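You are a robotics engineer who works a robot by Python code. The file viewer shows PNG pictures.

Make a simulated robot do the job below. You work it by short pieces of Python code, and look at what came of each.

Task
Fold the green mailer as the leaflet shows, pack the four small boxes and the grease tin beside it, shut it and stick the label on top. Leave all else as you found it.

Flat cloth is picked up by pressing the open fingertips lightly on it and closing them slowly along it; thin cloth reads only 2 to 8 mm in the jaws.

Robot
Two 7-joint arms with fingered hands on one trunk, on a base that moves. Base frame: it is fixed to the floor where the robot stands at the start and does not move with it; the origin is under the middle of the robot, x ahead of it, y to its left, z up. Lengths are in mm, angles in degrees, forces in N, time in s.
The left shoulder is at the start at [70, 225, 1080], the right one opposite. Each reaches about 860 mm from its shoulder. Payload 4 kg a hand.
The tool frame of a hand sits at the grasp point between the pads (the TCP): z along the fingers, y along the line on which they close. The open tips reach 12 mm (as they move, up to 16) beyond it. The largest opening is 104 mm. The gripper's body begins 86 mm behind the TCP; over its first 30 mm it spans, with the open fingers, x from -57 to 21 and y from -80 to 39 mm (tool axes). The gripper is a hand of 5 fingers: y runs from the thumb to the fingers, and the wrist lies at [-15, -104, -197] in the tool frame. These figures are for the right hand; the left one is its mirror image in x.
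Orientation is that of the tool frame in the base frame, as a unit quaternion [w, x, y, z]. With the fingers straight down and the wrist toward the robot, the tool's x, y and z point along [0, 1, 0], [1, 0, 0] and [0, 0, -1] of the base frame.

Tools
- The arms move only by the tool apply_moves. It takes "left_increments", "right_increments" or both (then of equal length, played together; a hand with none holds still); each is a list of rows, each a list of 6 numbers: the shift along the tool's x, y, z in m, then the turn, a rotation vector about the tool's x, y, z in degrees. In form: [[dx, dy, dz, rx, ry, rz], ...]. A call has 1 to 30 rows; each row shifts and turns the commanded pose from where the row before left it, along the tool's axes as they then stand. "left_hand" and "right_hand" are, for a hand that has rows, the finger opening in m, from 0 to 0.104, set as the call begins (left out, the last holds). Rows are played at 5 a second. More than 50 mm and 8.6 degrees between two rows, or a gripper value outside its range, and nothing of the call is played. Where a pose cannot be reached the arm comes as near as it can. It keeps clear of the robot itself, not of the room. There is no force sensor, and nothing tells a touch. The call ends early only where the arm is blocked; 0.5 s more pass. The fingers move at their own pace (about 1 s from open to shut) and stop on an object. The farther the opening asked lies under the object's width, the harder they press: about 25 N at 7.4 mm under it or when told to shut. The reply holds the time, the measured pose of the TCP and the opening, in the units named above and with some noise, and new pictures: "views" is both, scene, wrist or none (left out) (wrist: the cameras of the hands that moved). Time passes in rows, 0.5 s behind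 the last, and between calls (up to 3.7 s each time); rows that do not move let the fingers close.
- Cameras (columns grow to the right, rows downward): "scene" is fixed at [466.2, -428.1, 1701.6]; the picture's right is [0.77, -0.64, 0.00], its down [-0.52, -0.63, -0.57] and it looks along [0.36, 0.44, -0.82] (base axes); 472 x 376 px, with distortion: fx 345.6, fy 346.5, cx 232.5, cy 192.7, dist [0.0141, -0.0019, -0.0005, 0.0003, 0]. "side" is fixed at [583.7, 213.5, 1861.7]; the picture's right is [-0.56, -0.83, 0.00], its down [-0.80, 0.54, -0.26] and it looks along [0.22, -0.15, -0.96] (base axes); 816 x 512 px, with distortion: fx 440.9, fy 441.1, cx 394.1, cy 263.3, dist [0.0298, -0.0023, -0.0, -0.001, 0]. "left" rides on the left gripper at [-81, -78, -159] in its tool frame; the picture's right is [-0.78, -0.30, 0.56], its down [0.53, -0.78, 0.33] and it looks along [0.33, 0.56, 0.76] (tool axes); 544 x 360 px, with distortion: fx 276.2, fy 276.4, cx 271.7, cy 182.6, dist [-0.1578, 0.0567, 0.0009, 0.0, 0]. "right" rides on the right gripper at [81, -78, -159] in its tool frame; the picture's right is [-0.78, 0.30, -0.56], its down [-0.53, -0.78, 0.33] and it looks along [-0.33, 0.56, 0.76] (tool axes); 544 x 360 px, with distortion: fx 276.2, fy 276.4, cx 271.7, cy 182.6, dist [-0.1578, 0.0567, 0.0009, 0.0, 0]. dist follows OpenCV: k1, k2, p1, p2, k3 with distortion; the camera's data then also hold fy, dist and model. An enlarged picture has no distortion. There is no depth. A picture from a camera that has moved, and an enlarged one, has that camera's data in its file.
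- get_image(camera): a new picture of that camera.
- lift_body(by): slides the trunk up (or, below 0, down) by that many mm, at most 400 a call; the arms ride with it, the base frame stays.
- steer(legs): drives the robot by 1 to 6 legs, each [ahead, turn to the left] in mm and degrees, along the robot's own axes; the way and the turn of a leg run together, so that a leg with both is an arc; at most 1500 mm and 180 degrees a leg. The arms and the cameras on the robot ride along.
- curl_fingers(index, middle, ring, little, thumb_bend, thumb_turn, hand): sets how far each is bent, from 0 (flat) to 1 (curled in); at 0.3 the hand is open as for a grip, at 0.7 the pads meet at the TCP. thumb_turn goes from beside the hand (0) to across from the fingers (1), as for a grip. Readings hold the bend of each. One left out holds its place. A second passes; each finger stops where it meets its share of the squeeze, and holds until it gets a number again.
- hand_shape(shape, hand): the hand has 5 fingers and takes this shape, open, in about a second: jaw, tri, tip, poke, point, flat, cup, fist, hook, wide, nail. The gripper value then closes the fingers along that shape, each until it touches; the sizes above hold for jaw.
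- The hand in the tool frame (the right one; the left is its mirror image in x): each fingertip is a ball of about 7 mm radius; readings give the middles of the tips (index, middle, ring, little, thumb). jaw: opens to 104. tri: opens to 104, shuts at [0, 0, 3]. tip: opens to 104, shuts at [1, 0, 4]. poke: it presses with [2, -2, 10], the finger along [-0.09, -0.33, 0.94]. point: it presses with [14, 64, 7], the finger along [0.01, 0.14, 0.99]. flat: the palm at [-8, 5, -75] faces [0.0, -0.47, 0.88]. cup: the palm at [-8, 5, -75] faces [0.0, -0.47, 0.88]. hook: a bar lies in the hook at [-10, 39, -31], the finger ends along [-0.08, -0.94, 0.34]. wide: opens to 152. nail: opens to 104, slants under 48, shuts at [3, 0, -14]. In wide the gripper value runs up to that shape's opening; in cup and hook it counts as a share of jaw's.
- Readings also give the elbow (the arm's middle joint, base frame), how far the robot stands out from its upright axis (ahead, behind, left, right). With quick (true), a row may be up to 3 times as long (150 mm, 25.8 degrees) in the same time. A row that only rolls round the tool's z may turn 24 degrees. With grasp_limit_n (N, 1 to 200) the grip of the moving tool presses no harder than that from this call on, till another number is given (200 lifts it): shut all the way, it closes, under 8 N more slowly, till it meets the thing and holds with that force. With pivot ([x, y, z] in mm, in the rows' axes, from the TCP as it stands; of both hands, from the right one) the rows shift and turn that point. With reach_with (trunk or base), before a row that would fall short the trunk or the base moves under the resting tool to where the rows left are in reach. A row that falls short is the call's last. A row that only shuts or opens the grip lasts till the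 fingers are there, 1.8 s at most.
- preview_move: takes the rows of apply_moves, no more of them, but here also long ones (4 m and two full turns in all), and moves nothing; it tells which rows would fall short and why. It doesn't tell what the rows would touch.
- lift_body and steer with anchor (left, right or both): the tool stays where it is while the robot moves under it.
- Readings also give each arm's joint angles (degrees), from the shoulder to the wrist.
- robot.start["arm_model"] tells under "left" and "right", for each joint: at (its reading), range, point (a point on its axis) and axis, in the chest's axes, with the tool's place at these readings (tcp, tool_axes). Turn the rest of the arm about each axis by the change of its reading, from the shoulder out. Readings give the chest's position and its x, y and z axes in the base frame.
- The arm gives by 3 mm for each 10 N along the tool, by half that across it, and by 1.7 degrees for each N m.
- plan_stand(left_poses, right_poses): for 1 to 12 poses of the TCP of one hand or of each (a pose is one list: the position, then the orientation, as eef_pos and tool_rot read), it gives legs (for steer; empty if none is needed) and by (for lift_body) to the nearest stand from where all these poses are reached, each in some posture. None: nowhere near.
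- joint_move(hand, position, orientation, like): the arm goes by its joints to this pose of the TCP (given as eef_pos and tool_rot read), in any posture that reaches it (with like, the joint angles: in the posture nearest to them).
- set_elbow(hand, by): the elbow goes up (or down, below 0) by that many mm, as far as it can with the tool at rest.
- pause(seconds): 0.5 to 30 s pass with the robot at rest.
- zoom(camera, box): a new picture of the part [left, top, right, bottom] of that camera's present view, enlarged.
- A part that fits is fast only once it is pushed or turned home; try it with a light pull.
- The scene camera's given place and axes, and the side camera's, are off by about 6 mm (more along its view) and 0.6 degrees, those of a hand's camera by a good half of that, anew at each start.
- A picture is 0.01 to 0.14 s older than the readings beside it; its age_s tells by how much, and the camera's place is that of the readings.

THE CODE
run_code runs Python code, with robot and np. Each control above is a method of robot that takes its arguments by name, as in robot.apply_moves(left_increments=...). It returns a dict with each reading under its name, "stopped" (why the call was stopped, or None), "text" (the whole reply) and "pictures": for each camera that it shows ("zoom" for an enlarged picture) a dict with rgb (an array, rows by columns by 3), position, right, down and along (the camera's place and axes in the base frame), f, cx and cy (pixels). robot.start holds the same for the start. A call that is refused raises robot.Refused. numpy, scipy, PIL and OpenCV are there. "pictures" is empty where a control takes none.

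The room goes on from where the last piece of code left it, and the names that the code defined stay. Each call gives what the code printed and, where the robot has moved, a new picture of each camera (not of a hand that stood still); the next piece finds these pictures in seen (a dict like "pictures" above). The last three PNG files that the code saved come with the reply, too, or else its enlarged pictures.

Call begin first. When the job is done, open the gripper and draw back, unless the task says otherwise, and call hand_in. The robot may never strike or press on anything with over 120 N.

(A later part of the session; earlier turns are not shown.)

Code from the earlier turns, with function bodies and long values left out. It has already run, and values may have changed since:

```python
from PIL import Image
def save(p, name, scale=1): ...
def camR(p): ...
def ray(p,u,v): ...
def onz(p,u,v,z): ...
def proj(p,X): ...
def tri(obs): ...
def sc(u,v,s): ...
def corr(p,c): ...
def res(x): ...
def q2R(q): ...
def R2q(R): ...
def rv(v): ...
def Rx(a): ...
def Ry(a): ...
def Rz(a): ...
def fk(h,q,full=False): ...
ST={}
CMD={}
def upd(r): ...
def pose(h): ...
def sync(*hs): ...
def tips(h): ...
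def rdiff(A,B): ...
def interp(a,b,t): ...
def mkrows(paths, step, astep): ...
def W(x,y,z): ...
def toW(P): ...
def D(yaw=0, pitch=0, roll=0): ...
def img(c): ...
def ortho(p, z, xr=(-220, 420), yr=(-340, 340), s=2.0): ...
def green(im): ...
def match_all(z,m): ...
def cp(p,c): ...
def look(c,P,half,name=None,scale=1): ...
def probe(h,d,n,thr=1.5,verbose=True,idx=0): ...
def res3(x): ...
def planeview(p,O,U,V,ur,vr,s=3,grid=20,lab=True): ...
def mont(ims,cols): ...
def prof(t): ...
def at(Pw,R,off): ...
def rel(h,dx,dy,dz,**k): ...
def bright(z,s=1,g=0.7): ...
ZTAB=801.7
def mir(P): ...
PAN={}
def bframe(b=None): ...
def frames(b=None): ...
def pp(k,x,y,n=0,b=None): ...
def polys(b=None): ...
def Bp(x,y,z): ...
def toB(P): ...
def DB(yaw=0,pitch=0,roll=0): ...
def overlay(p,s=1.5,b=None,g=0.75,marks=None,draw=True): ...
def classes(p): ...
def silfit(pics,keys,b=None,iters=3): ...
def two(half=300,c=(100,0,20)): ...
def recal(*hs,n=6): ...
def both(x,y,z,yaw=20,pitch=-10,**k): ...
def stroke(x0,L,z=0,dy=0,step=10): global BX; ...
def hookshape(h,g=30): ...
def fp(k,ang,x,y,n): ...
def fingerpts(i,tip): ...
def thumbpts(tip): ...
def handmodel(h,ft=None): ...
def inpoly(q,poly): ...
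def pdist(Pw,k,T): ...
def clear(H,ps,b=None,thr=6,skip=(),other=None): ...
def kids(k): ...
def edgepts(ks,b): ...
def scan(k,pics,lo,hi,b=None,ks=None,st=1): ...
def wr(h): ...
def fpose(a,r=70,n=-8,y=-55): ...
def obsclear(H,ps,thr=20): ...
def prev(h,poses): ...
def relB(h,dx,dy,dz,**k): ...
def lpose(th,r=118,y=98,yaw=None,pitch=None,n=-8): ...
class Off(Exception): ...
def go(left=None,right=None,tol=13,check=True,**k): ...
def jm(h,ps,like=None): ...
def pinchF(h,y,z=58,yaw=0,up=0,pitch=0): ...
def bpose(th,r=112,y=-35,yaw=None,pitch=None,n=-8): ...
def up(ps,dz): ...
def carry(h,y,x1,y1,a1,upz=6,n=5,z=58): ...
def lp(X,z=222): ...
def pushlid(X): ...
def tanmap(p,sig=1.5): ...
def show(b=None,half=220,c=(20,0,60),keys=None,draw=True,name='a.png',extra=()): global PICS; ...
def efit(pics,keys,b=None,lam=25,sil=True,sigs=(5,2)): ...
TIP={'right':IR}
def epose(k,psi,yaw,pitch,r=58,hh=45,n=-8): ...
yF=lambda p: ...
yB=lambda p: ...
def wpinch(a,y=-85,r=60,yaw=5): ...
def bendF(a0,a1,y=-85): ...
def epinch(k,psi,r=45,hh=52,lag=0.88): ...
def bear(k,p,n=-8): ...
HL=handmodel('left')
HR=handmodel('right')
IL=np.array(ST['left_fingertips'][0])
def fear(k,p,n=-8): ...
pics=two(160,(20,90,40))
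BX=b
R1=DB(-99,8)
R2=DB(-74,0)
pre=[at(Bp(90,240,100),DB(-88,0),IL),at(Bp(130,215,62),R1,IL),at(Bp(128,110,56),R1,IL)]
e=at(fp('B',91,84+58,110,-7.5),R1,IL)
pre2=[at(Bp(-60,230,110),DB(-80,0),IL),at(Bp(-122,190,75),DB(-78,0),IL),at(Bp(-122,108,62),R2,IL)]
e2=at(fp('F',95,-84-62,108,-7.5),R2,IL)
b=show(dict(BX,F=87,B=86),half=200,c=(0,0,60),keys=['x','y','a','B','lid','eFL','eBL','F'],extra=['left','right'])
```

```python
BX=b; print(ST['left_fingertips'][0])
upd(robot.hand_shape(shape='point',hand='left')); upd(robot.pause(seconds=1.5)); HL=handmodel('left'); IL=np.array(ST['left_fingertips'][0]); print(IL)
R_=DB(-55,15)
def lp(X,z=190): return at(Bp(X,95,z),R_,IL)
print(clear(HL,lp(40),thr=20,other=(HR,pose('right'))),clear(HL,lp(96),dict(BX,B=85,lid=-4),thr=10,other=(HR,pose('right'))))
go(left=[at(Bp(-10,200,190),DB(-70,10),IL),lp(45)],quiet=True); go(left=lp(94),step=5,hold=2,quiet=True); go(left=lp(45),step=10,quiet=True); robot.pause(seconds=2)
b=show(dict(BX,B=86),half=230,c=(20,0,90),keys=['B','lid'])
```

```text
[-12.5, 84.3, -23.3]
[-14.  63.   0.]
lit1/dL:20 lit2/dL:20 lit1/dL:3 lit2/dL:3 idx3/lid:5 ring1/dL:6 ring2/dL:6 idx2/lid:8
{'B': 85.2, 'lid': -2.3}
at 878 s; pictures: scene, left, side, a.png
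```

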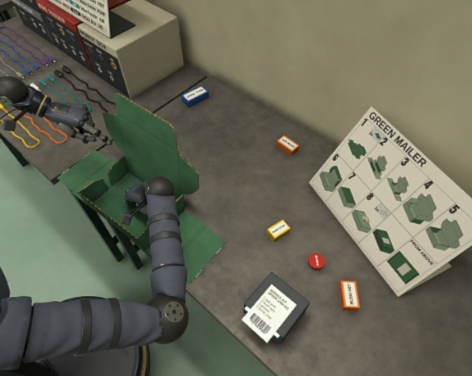

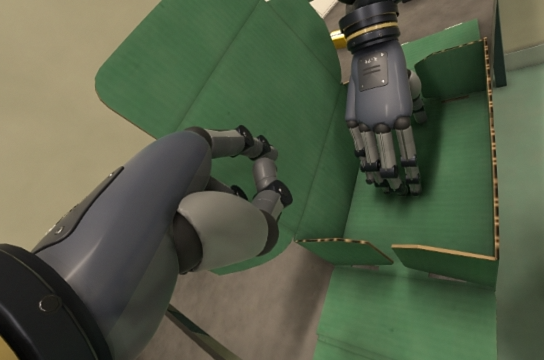

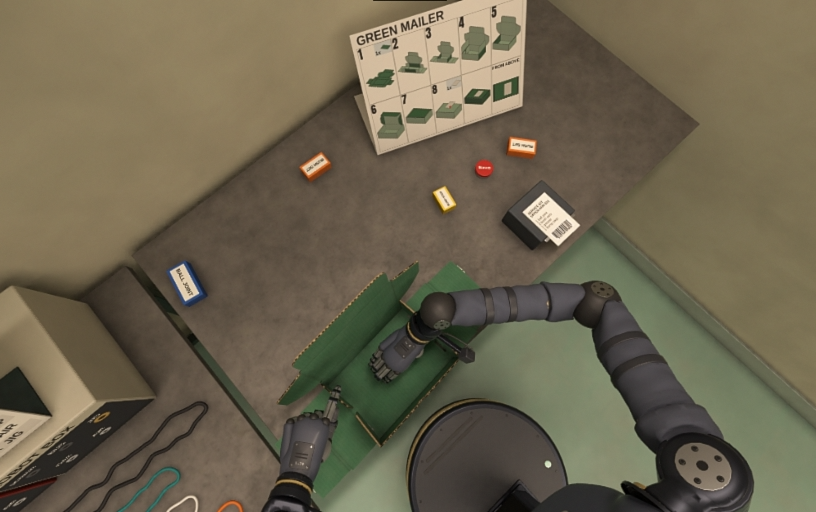

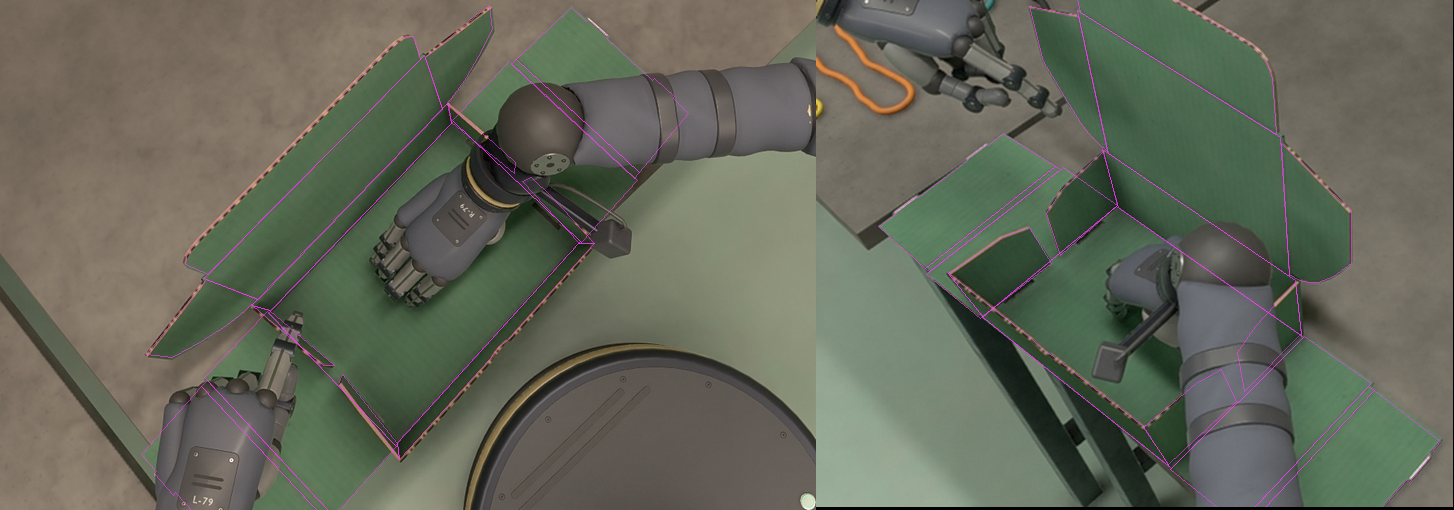

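```python
BX=b; BX.update(SR=0,SL=0)
go(left=at(Bp(-40,260,170),DB(-70,10),IL),quiet=True)
upd(robot.curl_fingers(index=0.1,hand='left')); upd(robot.pause(seconds=1)); HL=handmodel('left'); IL=np.array(ST['left_fingertips'][0]); TIP['left']=IL; print(IL)
def spose(k,S,n=-8.5,r=70,X=None):
    s=1 if k[-1]=='L' else -1; h='left' if s>0 else 'right'; bb=dict(BX,**{k:S})
    X=np.interp(S,[0,20,60],[-76,-74,-45]) if X is None else X
    return at(pp(k,X,s*(126.8+r),n,bb),DB(-s*np.interp(S,[0,30,70],[42,45,72]),np.interp(S,[0,30,80],[52,48,25])),TIP[h]),bb
def nbclear(H,ps):
    n,C,r=H; w=toW(ps[0]+C@ps[1].T); d=np.linalg.norm(np.c_[np.maximum(0,-208-w[:,0]),np.maximum(0,303-w[:,1]),np.maximum(0,w[:,2]-ZTAB-3)],axis=1)-r
    return '%s/nb:%.0f'%(n[d.argmin()],d.min())
pre=[at(Bp(-130,230,120),DB(-55,30),IL),at(Bp(-120,200,-16),DB(-42,52),IL),spose('SL',0,n=-15)[0]]
for ps in pre: print(clear(HL,ps,thr=10),nbclear(HL,ps))
for S in(0,15,30,45,60,75,90): ps,bb=spose('SL',S); print(S,clear(HL,ps,bb,other=(HR,pose('right'))),nbclear(HL,ps),obsclear(HL,ps), '|',clear(HR,pose('right'),bb,skip=['base']))
print(prev('left',pre+[spose('SL',S)[0] for S in(0,30,60,90)])[:300])
Image.new('RGB',(8,8)).save('a.png')
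```

```text
[ -9.3  84.4 -13.1]
 ring1/nb:111
 lit1/nb:55
idx2/SL:-2 idx3/SL:-2 idx2/PL:0 idx3/PL:0 idx2/IL:4 idx3/IL:4 lit1/nb:21
0 idx2/SL:-7 idx3/SL:-7 idx3/PL:-3 idx2/PL:-2 idx2/IL:2 idx3/IL:2 lit1/nb:21  | th3/table:1 mid3/table:2 idx3/table:3
15 idx2/SL:-6 idx3/SL:-6 idx2/PL:-4 idx3/PL:-4 idx2/IL:-0 idx3/IL:-0 lit1/nb:18  | th3/table:1 mid3/table:2 idx3/table:3
30 idx2/PL:-3 idx3/PL:-3 idx2/SL:-3 idx3/SL:-3 idx2/IL:-2 idx3/IL:-1 lit3/nb:22  | th3/table:1 mid3/table:2 idx3/table:3
45 idx2/PL:-0 idx3/PL:-0 idx3/SL:-0 idx2/IL:0 idx3/IL:0 idx2/SL:0 lit3/nb:22  | th3/table:1 mid3/table:2 idx3/table:3
60 idx3/SL:0 idx3/PL:2 idx2/PL:3 idx2/IL:3 idx3/IL:3 idx2/SL:4 lit2/nb:46  | th3/table:1 mid3/table:2 idx3/table:3
75 idx3/SL:0 idx3/PL:4 idx2/PL:6 idx2/IL:6 idx3/IL:6 ring2/nb:69  | th3/table:1 mid3/table:2 idx3/table:3
90 idx3/SL:0 idx3/PL:5 ring2/nb:88  | th3/table:1 mid3/table:2 idx3/table:3
left hand would fall short: row 2, 3, 4, 5, 6, 7 (row 2: joint 3, 5 at its end (1 is at the shoulder); short by 146.0 mm and 22.0 degrees; another posture of the arm reaches the last pose; with reach_with the robot looks for a place from which the rows are in reach)
left fingertips at the last pose,
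at 884 s; pictures: scene, left, side, a.png
```

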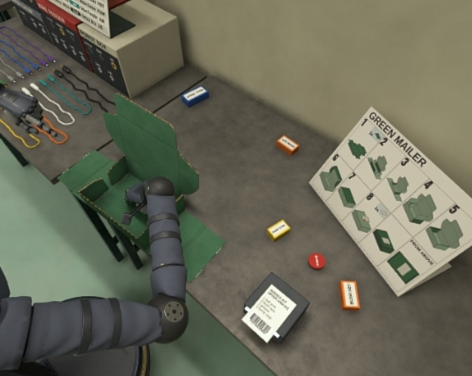

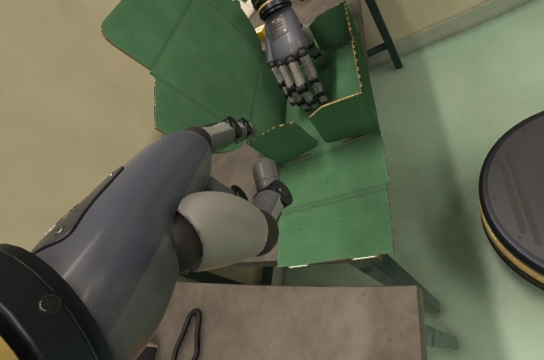

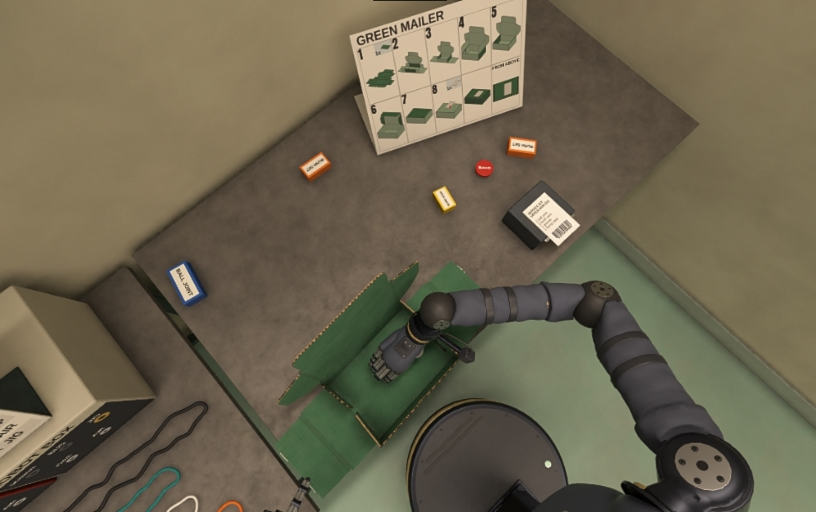

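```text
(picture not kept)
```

```python
go(right=[up(CMD['right'],125),(Bp(-60,-200,170),DB(60))],quiet=True)
go(left=at(Bp(-60,260,200),DB(-70,10),IL),quiet=True)
r=upd(robot.steer(legs=[[-85,0]])); sync(); print(r['stopped'],toW(ST['chest position']))
go(rg=45,hold=3,quiet=True); recal(n=4)
BX=efit(two(240,(20,0,80)),['x','y','a','F','B','lid'])
go(right=pinchF('right',-30,z=40,up=85,yaw=5),quiet=True); go(right=pinchF('right',-30,z=40,yaw=5),step=12,quiet=True); go(rg=0,lim=15,hold=6,quiet=True)
def shift(h,x1,y1,a1,upz=3):
    p,R=CMD[h]; c0=Bp(0,0,0); dA=Rz(a1-BX['a']); c1=W(x1,y1,803)
    go(**{h:up((p,R),upz)},quiet=True); go(**{h:(c1+dA@(p-c0)+[0,0,upz],dA@R)},step=8,astep=2,quiet=True); rel(h,0,0,-upz,quiet=True); BX.update(x=x1,y=y1,a=a1)
shift('right',-116,-55,4)
b=show(half=240,c=(20,0,80),keys=['x','y','a','F','B','lid'])
```

```text
None [-663.3   -4.9 1172.6]
recal left [ 2.3 -0.4 -0.8  0.  -0.1 -0. ]
recal right [-0.1  0.6 -0.6 -0.1  0.2  0. ]
{'x': -100.1, 'y': -7.7, 'a': 3.9, 'F': 86.4, 'B': 85.6, 'lid': -2.6}
{'x': -111.9, 'y': -59.5, 'a': -0.5, 'F': 86.0, 'B': 84.0, 'lid': -1.4}
at 907 s; pictures: scene, right, left, side, a.png
```

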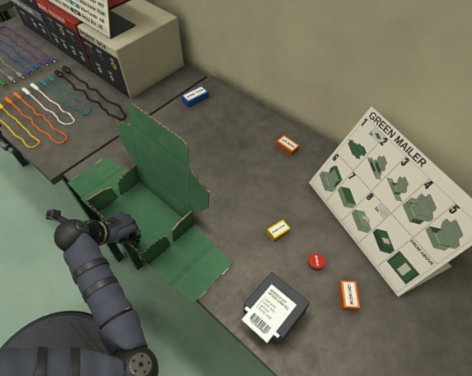

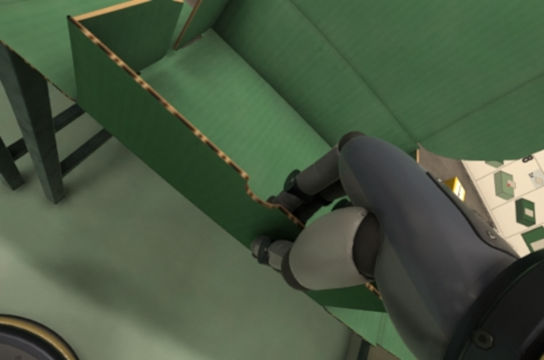

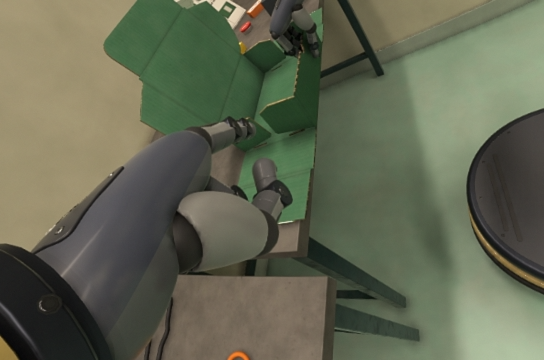

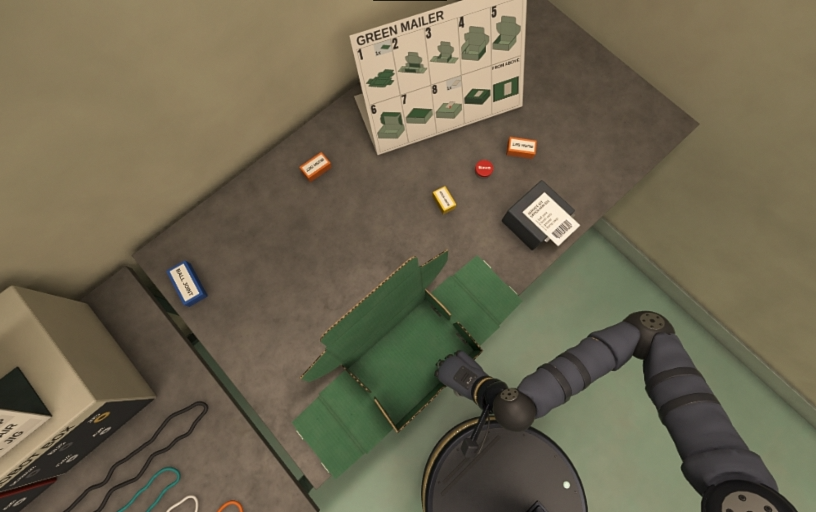

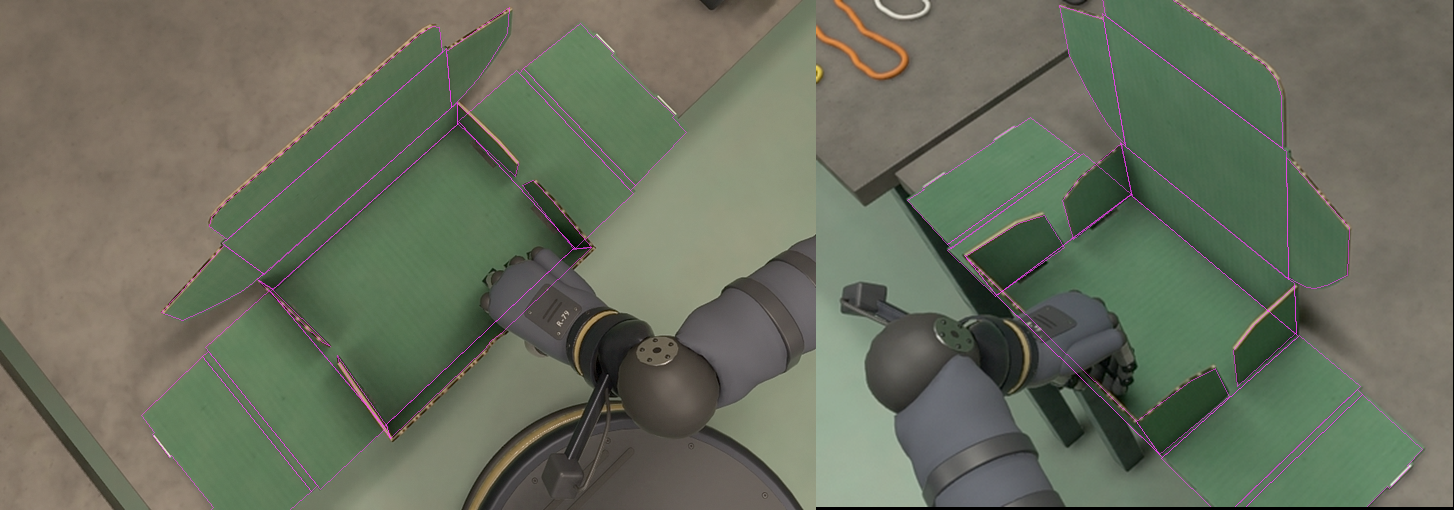

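```python
BX=b
for k,v in PAN.items(): print(k,v)
b=show(BX,half=330,c=(20,0,30),extra=['right'])
```

```text
base (None, None, None, [(-84, -126.8), (84, -126.8), (84, 126.8), (-84, 126.8)])
F ('base', (-84, 0), (0, 1), [(-84, -124), (-84, 124), (-164.7, 124), (-164.7, 11), (-155, 0), (-164.7, -11), (-164.7, -124)])
B ('base', (84, 0), (0, -1), [(84, -124), (84, 124), (165.3, 124), (165.3, -124)])
lid ('B', (165.3, 0), (0, -1), [(165.3, -116.5), (165.3, 116.5), (329.5, 116.5), (329.5, -116.5)])
T ('lid', (329.5, 0), (0, -1), [(329.5, -112), (329.5, 112), (385, 112), (398, 106), (404.5, 93), (404.5, -93), (398, -106), (385, -112)])
eFL ('F', (0, 124), (1, 0), [(-87.5, 124), (-87.5, 203.3), (-147.5, 203.3), (-158.5, 179), (-163, 124)])
eBL ('B', (0, 124), (1, 0), [(87.5, 124), (87.5, 203.3), (147.5, 203.3), (158.5, 179), (163, 124)])
dL ('lid', (0, 116.5), (1, 0), [(168, 116.5), (170, 129), (176, 141), (184, 151), (205, 168), (236, 188), (297, 188), (323, 116.5)])
SL ('base', (0, 126.8), (1, 0), [(-85.5, 126.8), (85.5, 126.8), (85.5, 208.5), (-85.5, 208.5)])
PL ('SL', (0, 208.5), (1, 0), [(-81.5, 208.5), (81.5, 208.5), (81.5, 215.5), (-81.5, 215.5)])
IL ('PL', (0, 215.5), (1, 0), [(-81.5, 215.5), (81.5, 215.5), (78, 294), (57.5, 294), (57.5, 296.7), (31, 296.7), (31, 294), (-31, 294), (-31, 296.7), (-57.5, 296.7), (-57.5, 294), (-78, 294)])
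eFR ('F', (0, -124), (-1, 0), [(-87.5, -124), (-87.5, -203.3), (-147.5, -203.3), (-158.5, -179), (-163, -124)])
eBR ('B', (0, -124), (-1, 0), [(87.5, -124), (87.5, -203.3), (147.5, -203.3), (158.5, -179), (163, -124)])
dR ('lid', (0, -116.5), (-1, 0), [(168, -116.5), (170, -129), (176, -141), (184, -151), (205, -168), (236, -188), (297, -188), (323, -116.5)])
SR ('base', (0, -126.8), (-1, 0), [(-85.5, -126.8), (85.5, -126.8), (85.5, -208.5), (-85.5, -208.5)])
PR ('SR', (0, -208.5), (-1, 0), [(-81.5, -208.5), (81.5, -208.5), (81.5, -215.5), (-81.5, -215.5)])
IR ('PR', (0, -215.5), (-1, 0), [(-81.5, -215.5), (81.5, -215.5), (78, -294), (57.5, -294), (57.5, -296.7), (31, -296.7), (31, -294), (-31, -294), (-31, -296.7), (-57.5, -296.7), (-57.5, -294), (-78, -294)])
at 907 s; pictures: a.png
```

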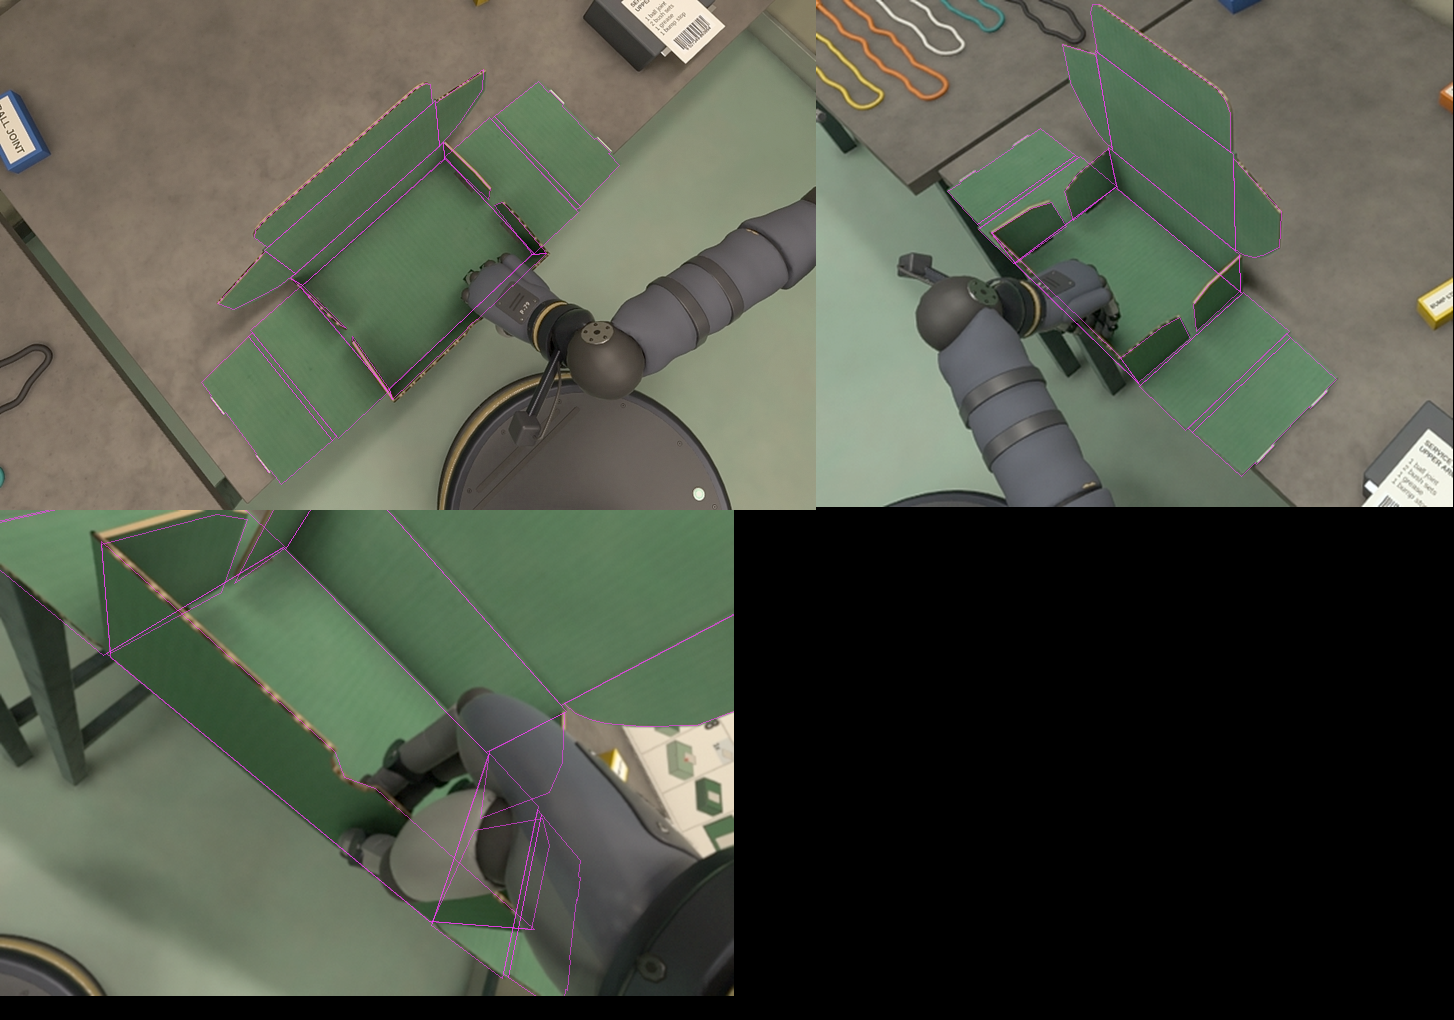

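```python
shift('right',-119,-55,5.5)
b=show(BX,half=330,c=(20,0,30),keys=['x','y','a','F','B','eFL','eBL','eFR','eBR'],extra=['right'])
```

```text
{'x': -115.6, 'y': -63.2, 'a': -0.2, 'F': 86.8, 'B': 84.2, 'eFL': 93.4, 'eBL': 95.3, 'eFR': 85.2, 'eBR': 86.7}
at 910 s; pictures: scene, right, side, a.png
```

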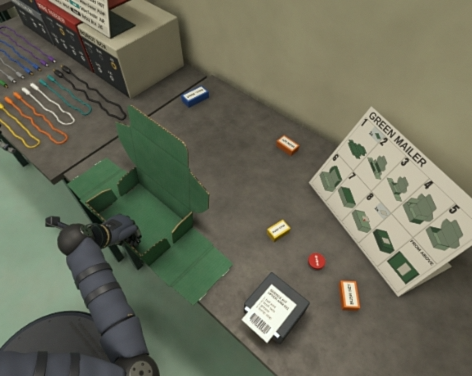

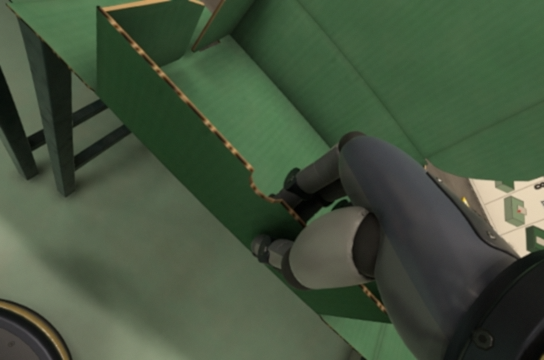

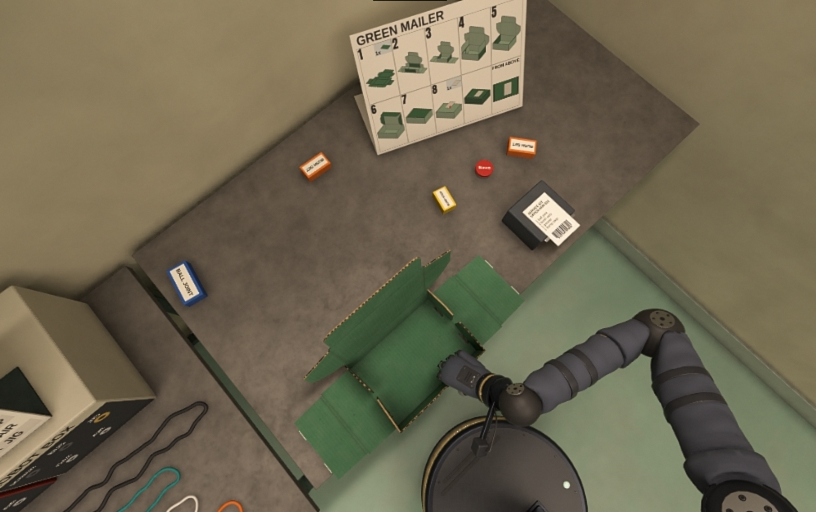

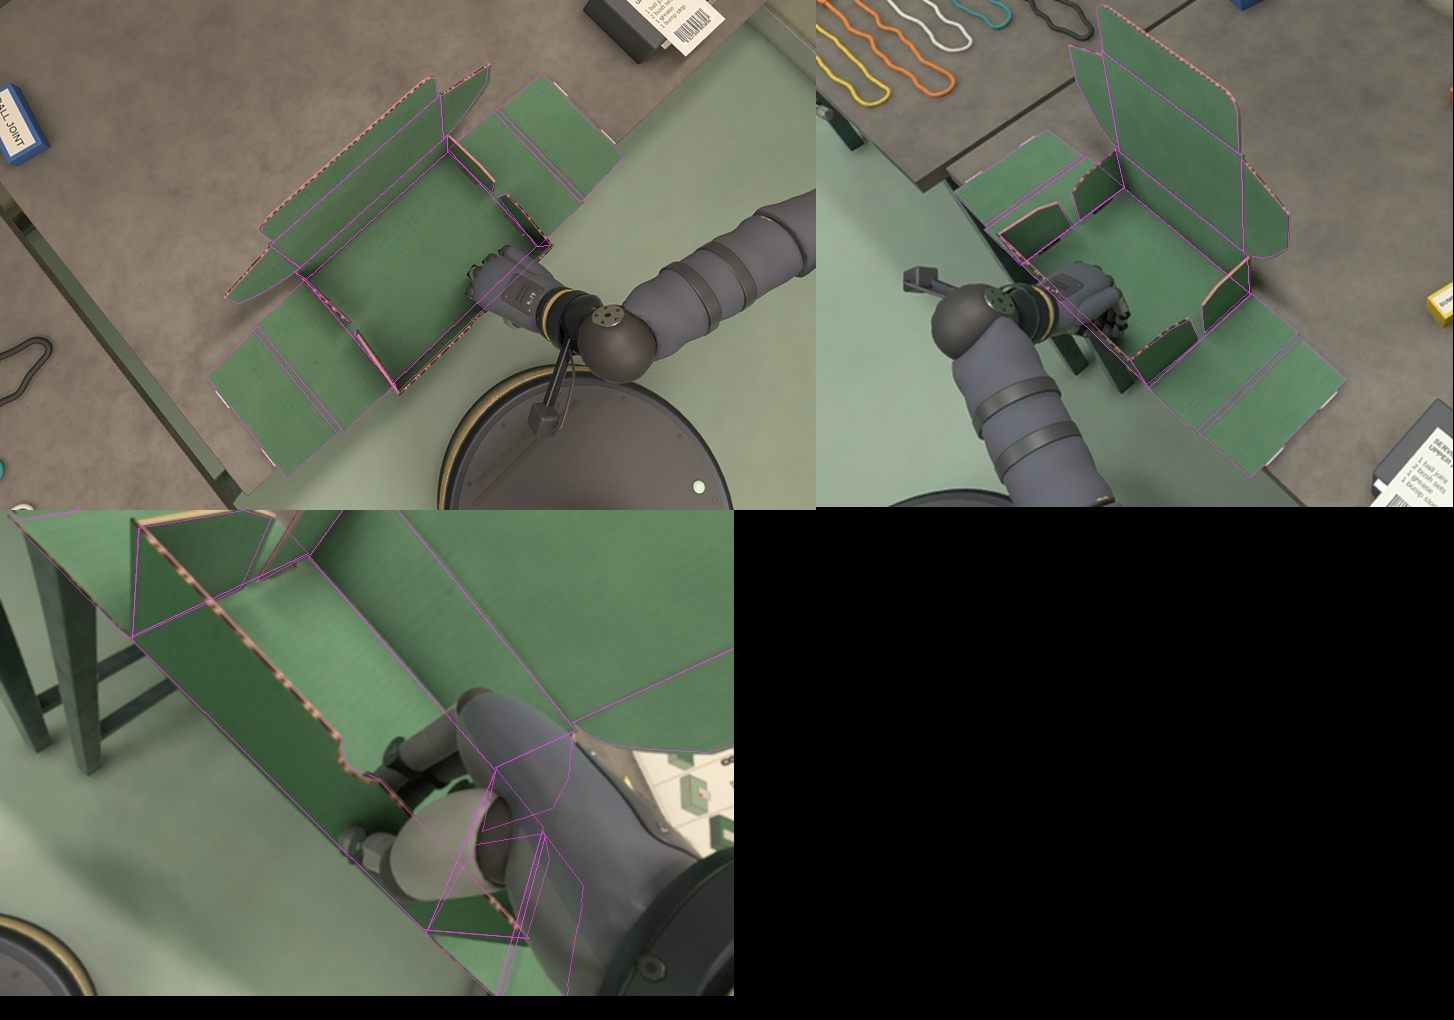

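```python
BX=b
rel('right',0,0,3,quiet=True); rel('right',-7,-12,0,step=4,quiet=True); rel('right',0,0,-3,quiet=True)
b=show(dict(BX,x=BX['x']-7,y=BX['y']-5,a=3),half=330,c=(20,0,30),keys=['x','y','a','F','B','eFL','eBL','eFR','eBR'],extra=['right'])
BX=b
print(toW(pp('IL',-78,294)))
```

```text
{'x': -126.7, 'y': -70.6, 'a': 3.1, 'F': 86.4, 'B': 84.1, 'eFL': 93.4, 'eBL': 95.3, 'eFR': 85.3, 'eBR': 86.8}
[-220.5  218.8  803. ]
at 912 s; pictures: scene, right, side, a.png
```

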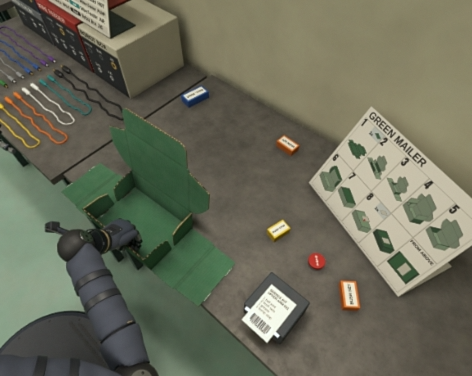

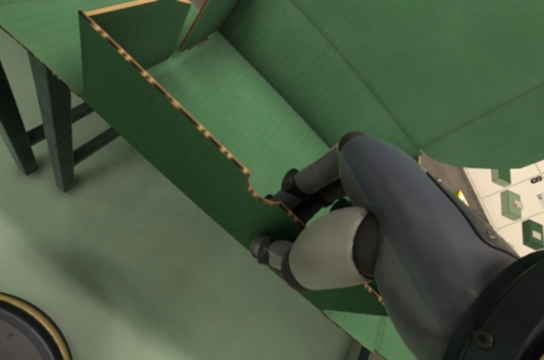

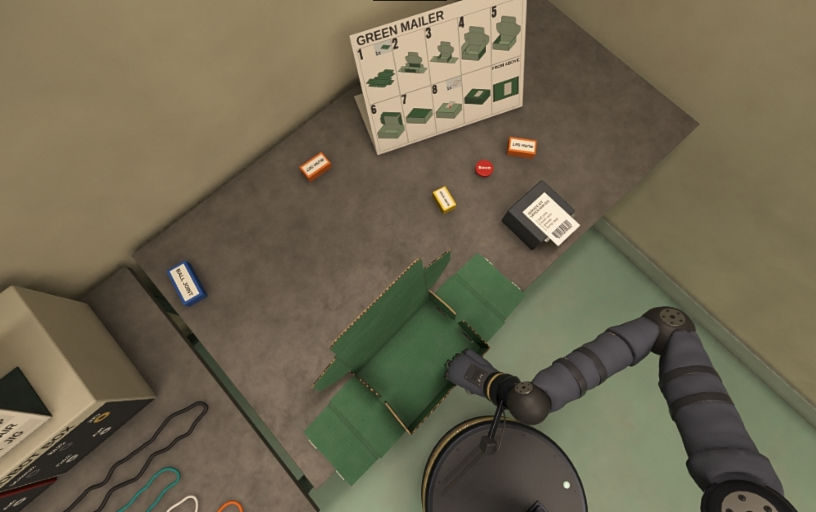

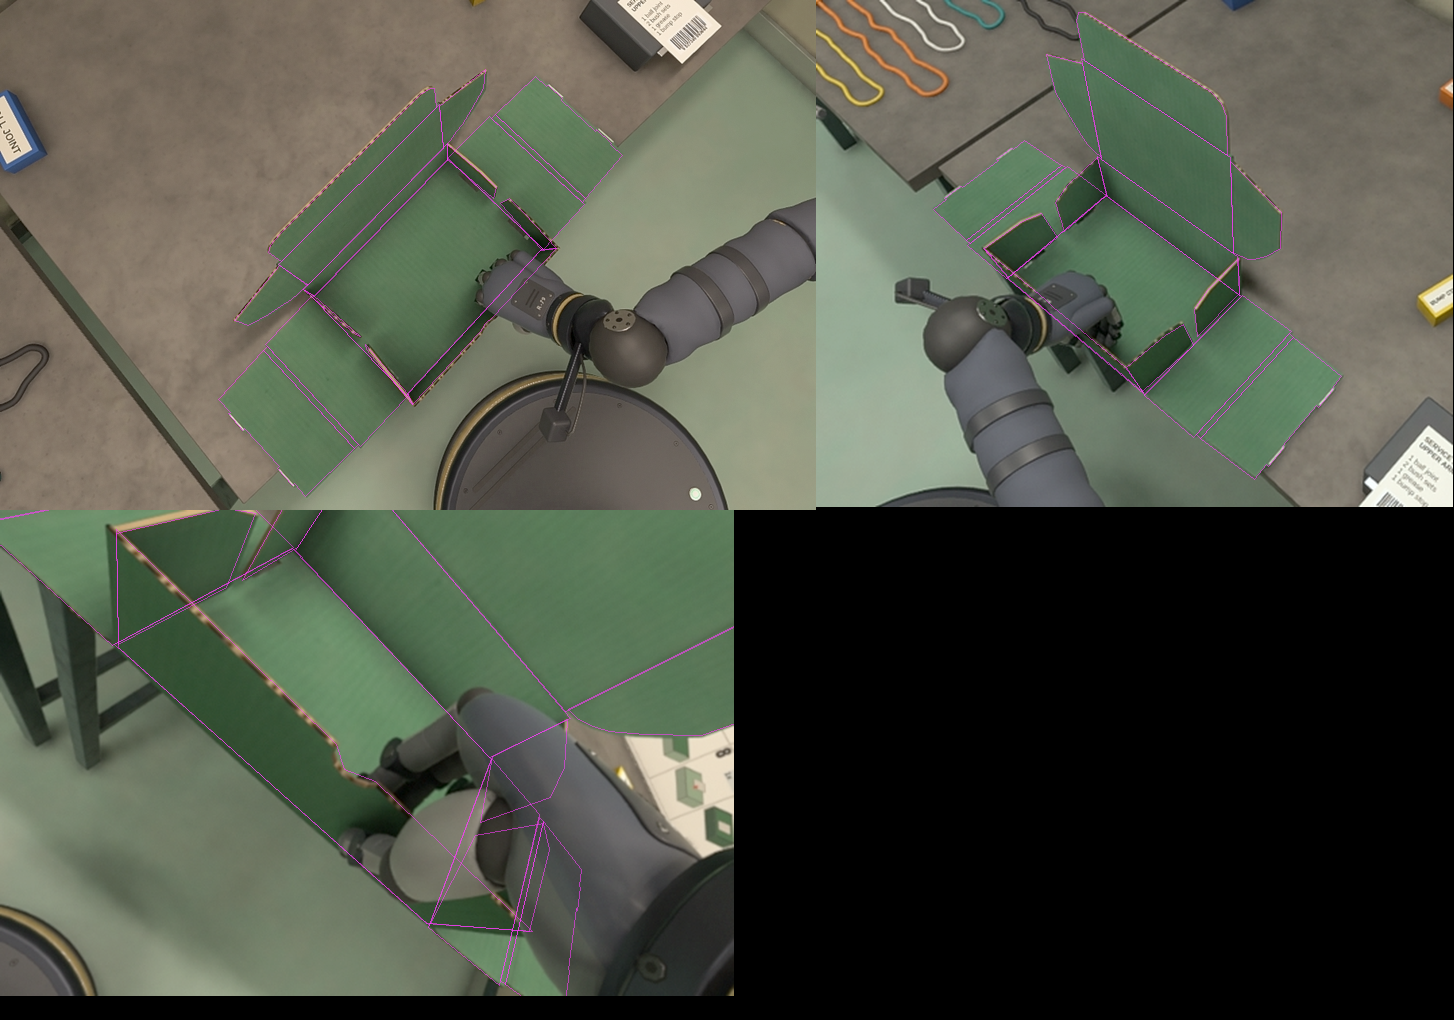

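```python
go(rg=45,lim=200,hold=4,quiet=True)
rel('right',0,0,95,quiet=True)
b=show(BX,half=330,c=(20,0,30),keys=['x','y','a','F','B','eFL','eBL','eFR','eBR'])
BX=b
hold=(Bp(8,-25,4),DB(88))
print(prev('right',[up(hold,140),hold]))
ftj=[[6,59,3],[-11,59,4],[-28,60,0],[-43,57,-19],[0,-60,2]]
print(clear(handmodel('right',ftj),hold,BX,thr=15,skip=('base',)))
print(ST['left_joint angles'],ST['right_joint angles'])
```

```text
{'x': -126.7, 'y': -72.1, 'a': 3.2, 'F': 85.9, 'B': 85.4, 'eFL': 93.9, 'eBL': 94.2, 'eFR': 87.2, 'eBR': 87.8}
every row is in reach
right fingertips at the last pose, as now bent (base frame): [[589.0, 146.0, 804.0], [606.0, 149.0, 804.0], [623.0, 152.0, 808.0], [637.0, 157.0, 820.0], [605.0, 87.0, 805.0]]
mid3/table:-6 idx3/table:-5 th3/table:-4 ring3/table:-2 mid2/table:10 idx2/table:12
[80.1, 100.3, -85.2, 119.6, 128.8, -55.3, -60.3] [58.9, 42.2, -64.2, 132.4, 41.4, -91.0, 61.4]
at 916 s; pictures: scene, right, side, a.png
```

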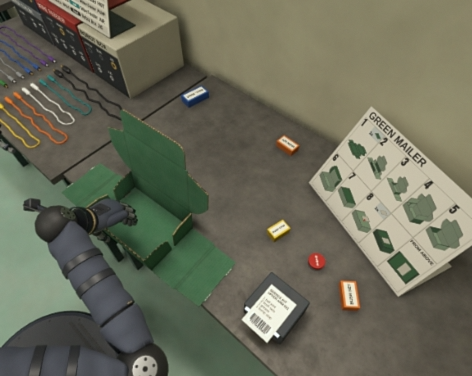

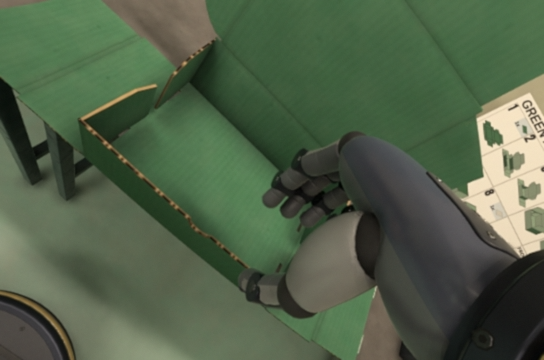

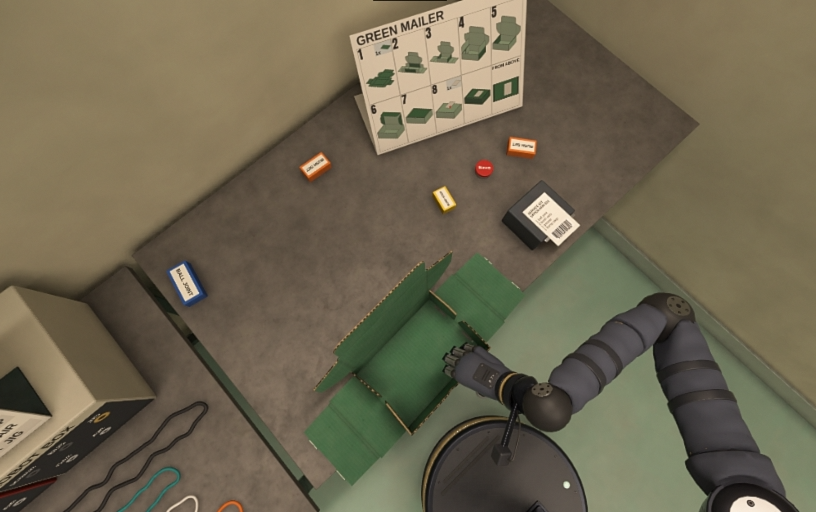

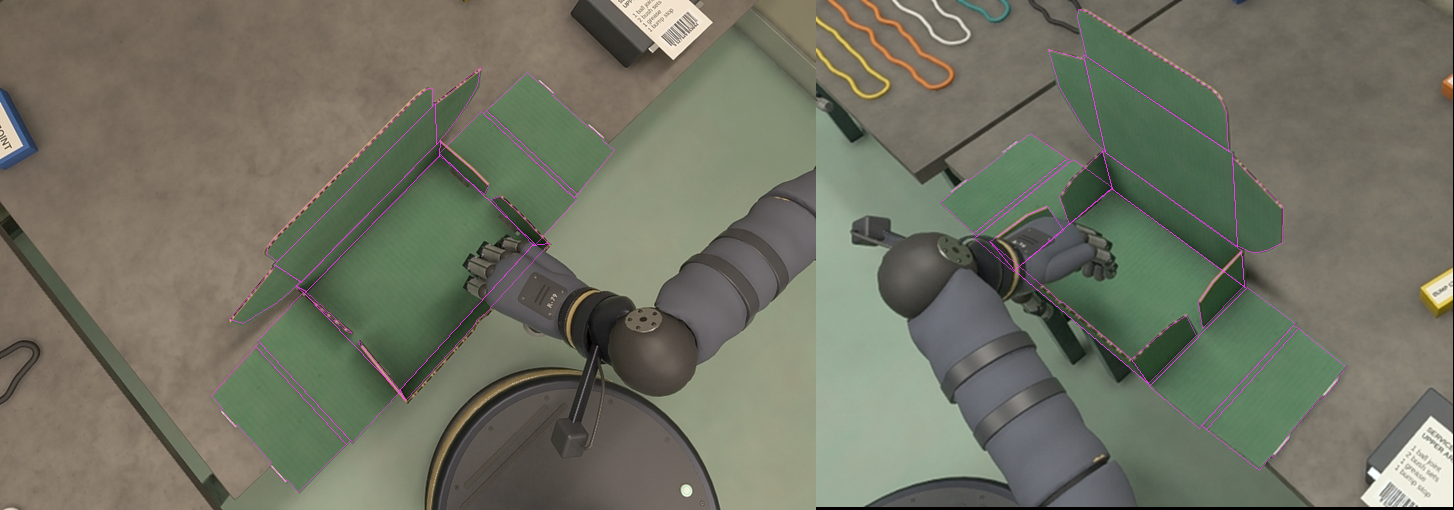

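```python
go(right=[up(hold,150)],rg=104,quiet=True); go(right=up(hold,25),quiet=True); go(right=hold,step=6)
TIP['left']=hookshape('left'); print(TIP['left'],ST['left_fingertips'])
HL=handmodel('left'); HR=handmodel('right')
def sideb(s,S,phi,b=None):
    c='L' if s>0 else 'R'; return dict(b or BX,**{'S'+c:S,'P'+c:phi/2,'I'+c:phi/2})
def apose(s,S,phi,X=-64,r=69,n=-8.8,pitch=35,yaw=90):
    h='left' if s>0 else 'right'; bb=sideb(s,S,phi)
    return at(pp('I'+('L' if s>0 else 'R'),X,s*(215.5+r),n,bb),DB(-s*yaw,pitch),TIP[h]),bb
ARC=[(0,0),(5,5),(10,10),(20,19),(30,29),(40,40),(50,48),(60,48),(70,48),(80,48),(90,48),(90,65),(90,80),(90,95)]
for S,ph in ARC:
    ps,bb=apose(1,S,ph); print(S,ph,toB(ps[0]+ps[1]@TIP['left']).round(),clear(HL,ps,bb,thr=8,other=(HR,CMD['right'])),nbclear(HL,ps))
p0=apose(1,0,0,r=100,n=-14)[0]
print(prev('left',[up(p0,100),p0]+[apose(1,S,ph)[0] for S,ph in ARC]))
Image.new('RGB',(8,8)).save('a.png')
```

```text
right pos [599.4 116.2 813.4] err [-0.7 -2.1  6.4] rot [-0.9 -0.4  0.3] q [56, 32, -64, 79, 92, -67, -57] gap 95.9
[ -1.9 -22.8 -15.4] [[-5.2, -10.7, -47.0], [9.1, -4.6, -46.8], [25.1, -7.1, -55.0], [36.3, -8.1, -62.1], [-1.9, -22.8, -15.4]]
0 0 [-64. 284.  -9.] th3/IL:0 th2/IL:7 wrist/nb:37
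5 5 [-64. 285.  11.] th3/IL:0 th1/nb:51
10 10 [-64. 282.  31.] th3/IL:0 th1/nb:64
20 19 [-64. 269.  68.] th3/IL:0 th2/nb:99
30 29 [-64. 246. 100.] th3/IL:0 idx2/IL:7 idx3/IL:7 th2/nb:136
40 40 [-64. 214. 125.] th3/IL:0 mid2/IL:7 mid3/IL:7 idx2/IL:8 idx3/IL:8 th2/nb:177
50 48 [-64. 180. 139.] th3/IL:0 wrist/nb:197
60 48 [-64. 155. 146.] th3/IL:0 wrist/nb:209
70 48 [-64. 130. 149.] th3/IL:0 wrist/nb:218
80 48 [-64. 104. 147.] th3/IL:0 wrist/nb:225
90 48 [-64.  79. 141.] th3/IL:0 th2/IL:5 wrist/nb:231
90 65 [-64.  64. 125.] th2/IL:-1 th3/IL:-1 wrist/nb:224
90 80 [-64.  56. 108.] th2/IL:-7 th3/IL:-7 wrist/nb:214
90 95 [-64.  52.  89.] th3/IL:-9 th2/IL:-8 wrist/nb:202
every row is in reach
left fingertips at the last pose, as now bent (base frame): [[509.0, 189.0, 926.0], [524.0, 184.0, 929.0], [539.0, 194.0, 934.0], [548.0, 201.0, 939.0], [514.0, 179.0, 892.0]]
at 928 s; pictures: scene, right, left, side, a.png
```

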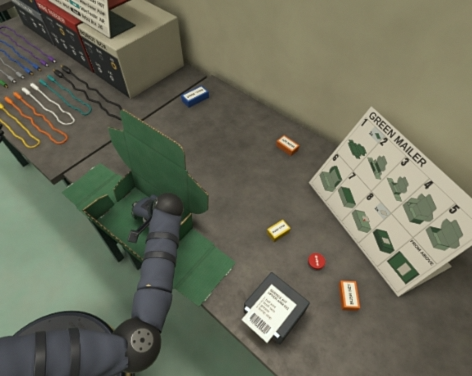

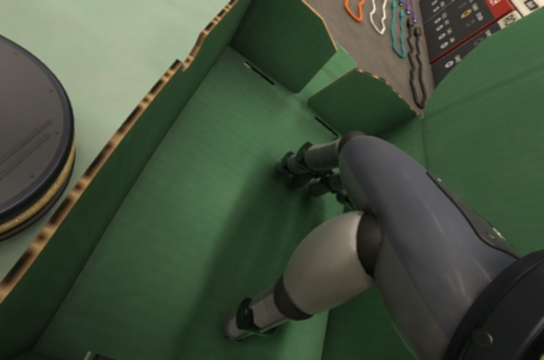

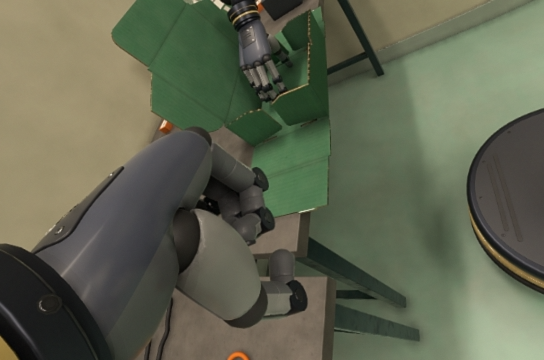

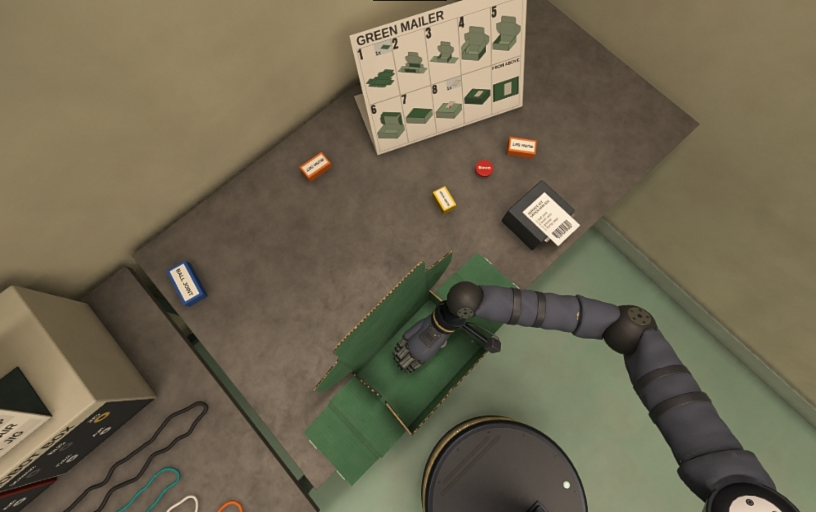

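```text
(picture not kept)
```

```python
ARC=[(0,0,65,35),(5,5,64,38),(10,10,63,42),(20,19,62,48),(30,29,61,54),(40,40,60,56),(50,48,60,56),(60,48,60,54),(70,48,60,50),(80,48,60,44),(90,48,60,36),(90,65,62,24),(90,80,62,12),(90,95,62,0)]
for S,ph,r,pt in ARC:
    ps,bb=apose(1,S,ph,r=r,pitch=pt); print(S,ph,toB(ps[0]+ps[1]@TIP['left']).round(),clear(HL,ps,bb,thr=8,other=(HR,CMD['right'])),nbclear(HL,ps))
p0=apose(1,0,0,r=98,n=-13)[0]
print(clear(HL,p0,BX,thr=15),nbclear(HL,p0))
print(prev('left',[up(p0,100),p0]+[apose(1,S,ph,r=r,pitch=pt)[0] for S,ph,r,pt in ARC]))
go(left=[up(p0,120),up(p0,40)])
b=show(BX,half=330,c=(20,60,30),keys=['x','y','a'],extra=['left','right'])
```

```text
0 0 [-64. 280.  -9.] th3/IL:0 th2/IL:4 wrist/nb:37
5 5 [-64. 280.  10.] th3/IL:0 th2/IL:7 wrist/nb:50
10 10 [-64. 276.  29.] th3/IL:0 wrist/nb:61
20 19 [-64. 263.  64.] th3/IL:0 idx3/IL:4 idx2/IL:6 ring2/IL:6 ring3/IL:6 mid3/IL:7 wrist/nb:80
30 29 [-64. 242.  94.] idx2/IL:0 idx3/IL:0 th3/IL:0 mid3/IL:1 ring2/IL:1 ring3/IL:1 wrist/nb:90
40 40 [-64. 212. 116.] mid2/IL:-0 mid3/IL:-0 th3/IL:0 idx2/IL:2 idx3/IL:2 ring2/IL:6 wrist/nb:106
50 48 [-64. 182. 130.] th3/IL:0 mid2/IL:6 mid3/IL:6 wrist/nb:119
60 48 [-64. 158. 137.] th3/IL:0 wrist/nb:136
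70 48 [-64. 134. 141.] th3/IL:0 th2/IL:6 wrist/nb:158
80 48 [-64. 109. 140.] th3/IL:0 th2/IL:5 wrist/nb:186
90 48 [-64.  85. 135.] th3/IL:0 th2/IL:4 wrist/nb:219
90 65 [-64.  71. 122.] th3/IL:0 th2/IL:3 wrist/nb:256
90 80 [-64.  63. 106.] th3/IL:0 th2/IL:2 wrist/nb:288
90 95 [-64.  59.  90.] th3/IL:0 th2/IL:0 ring1/other:palm:24 th2/nb:304
mid2/IL:7 mid3/IL:7 idx2/IL:10 idx3/IL:10 ring2/table:13 ring3/table:13 th1/nb:16
every row is in reach
left fingertips at the last pose, as now bent (base frame): [[512.0, 175.0, 926.0], [527.0, 170.0, 924.0], [542.0, 176.0, 932.0], [553.0, 179.0, 939.0], [513.0, 186.0, 892.0]]
left pos [467.8 406.7 830.9] err [-1.1 -2.1  0.4] rot [-0.1  0.1 -0.1] q [47, 64, -75, 87, 156, -58, -109] gap 21.7
{'x': -127.5, 'y': -71.8, 'a': 3.2}
at 932 s; pictures: scene, right, left, side, a.png
```

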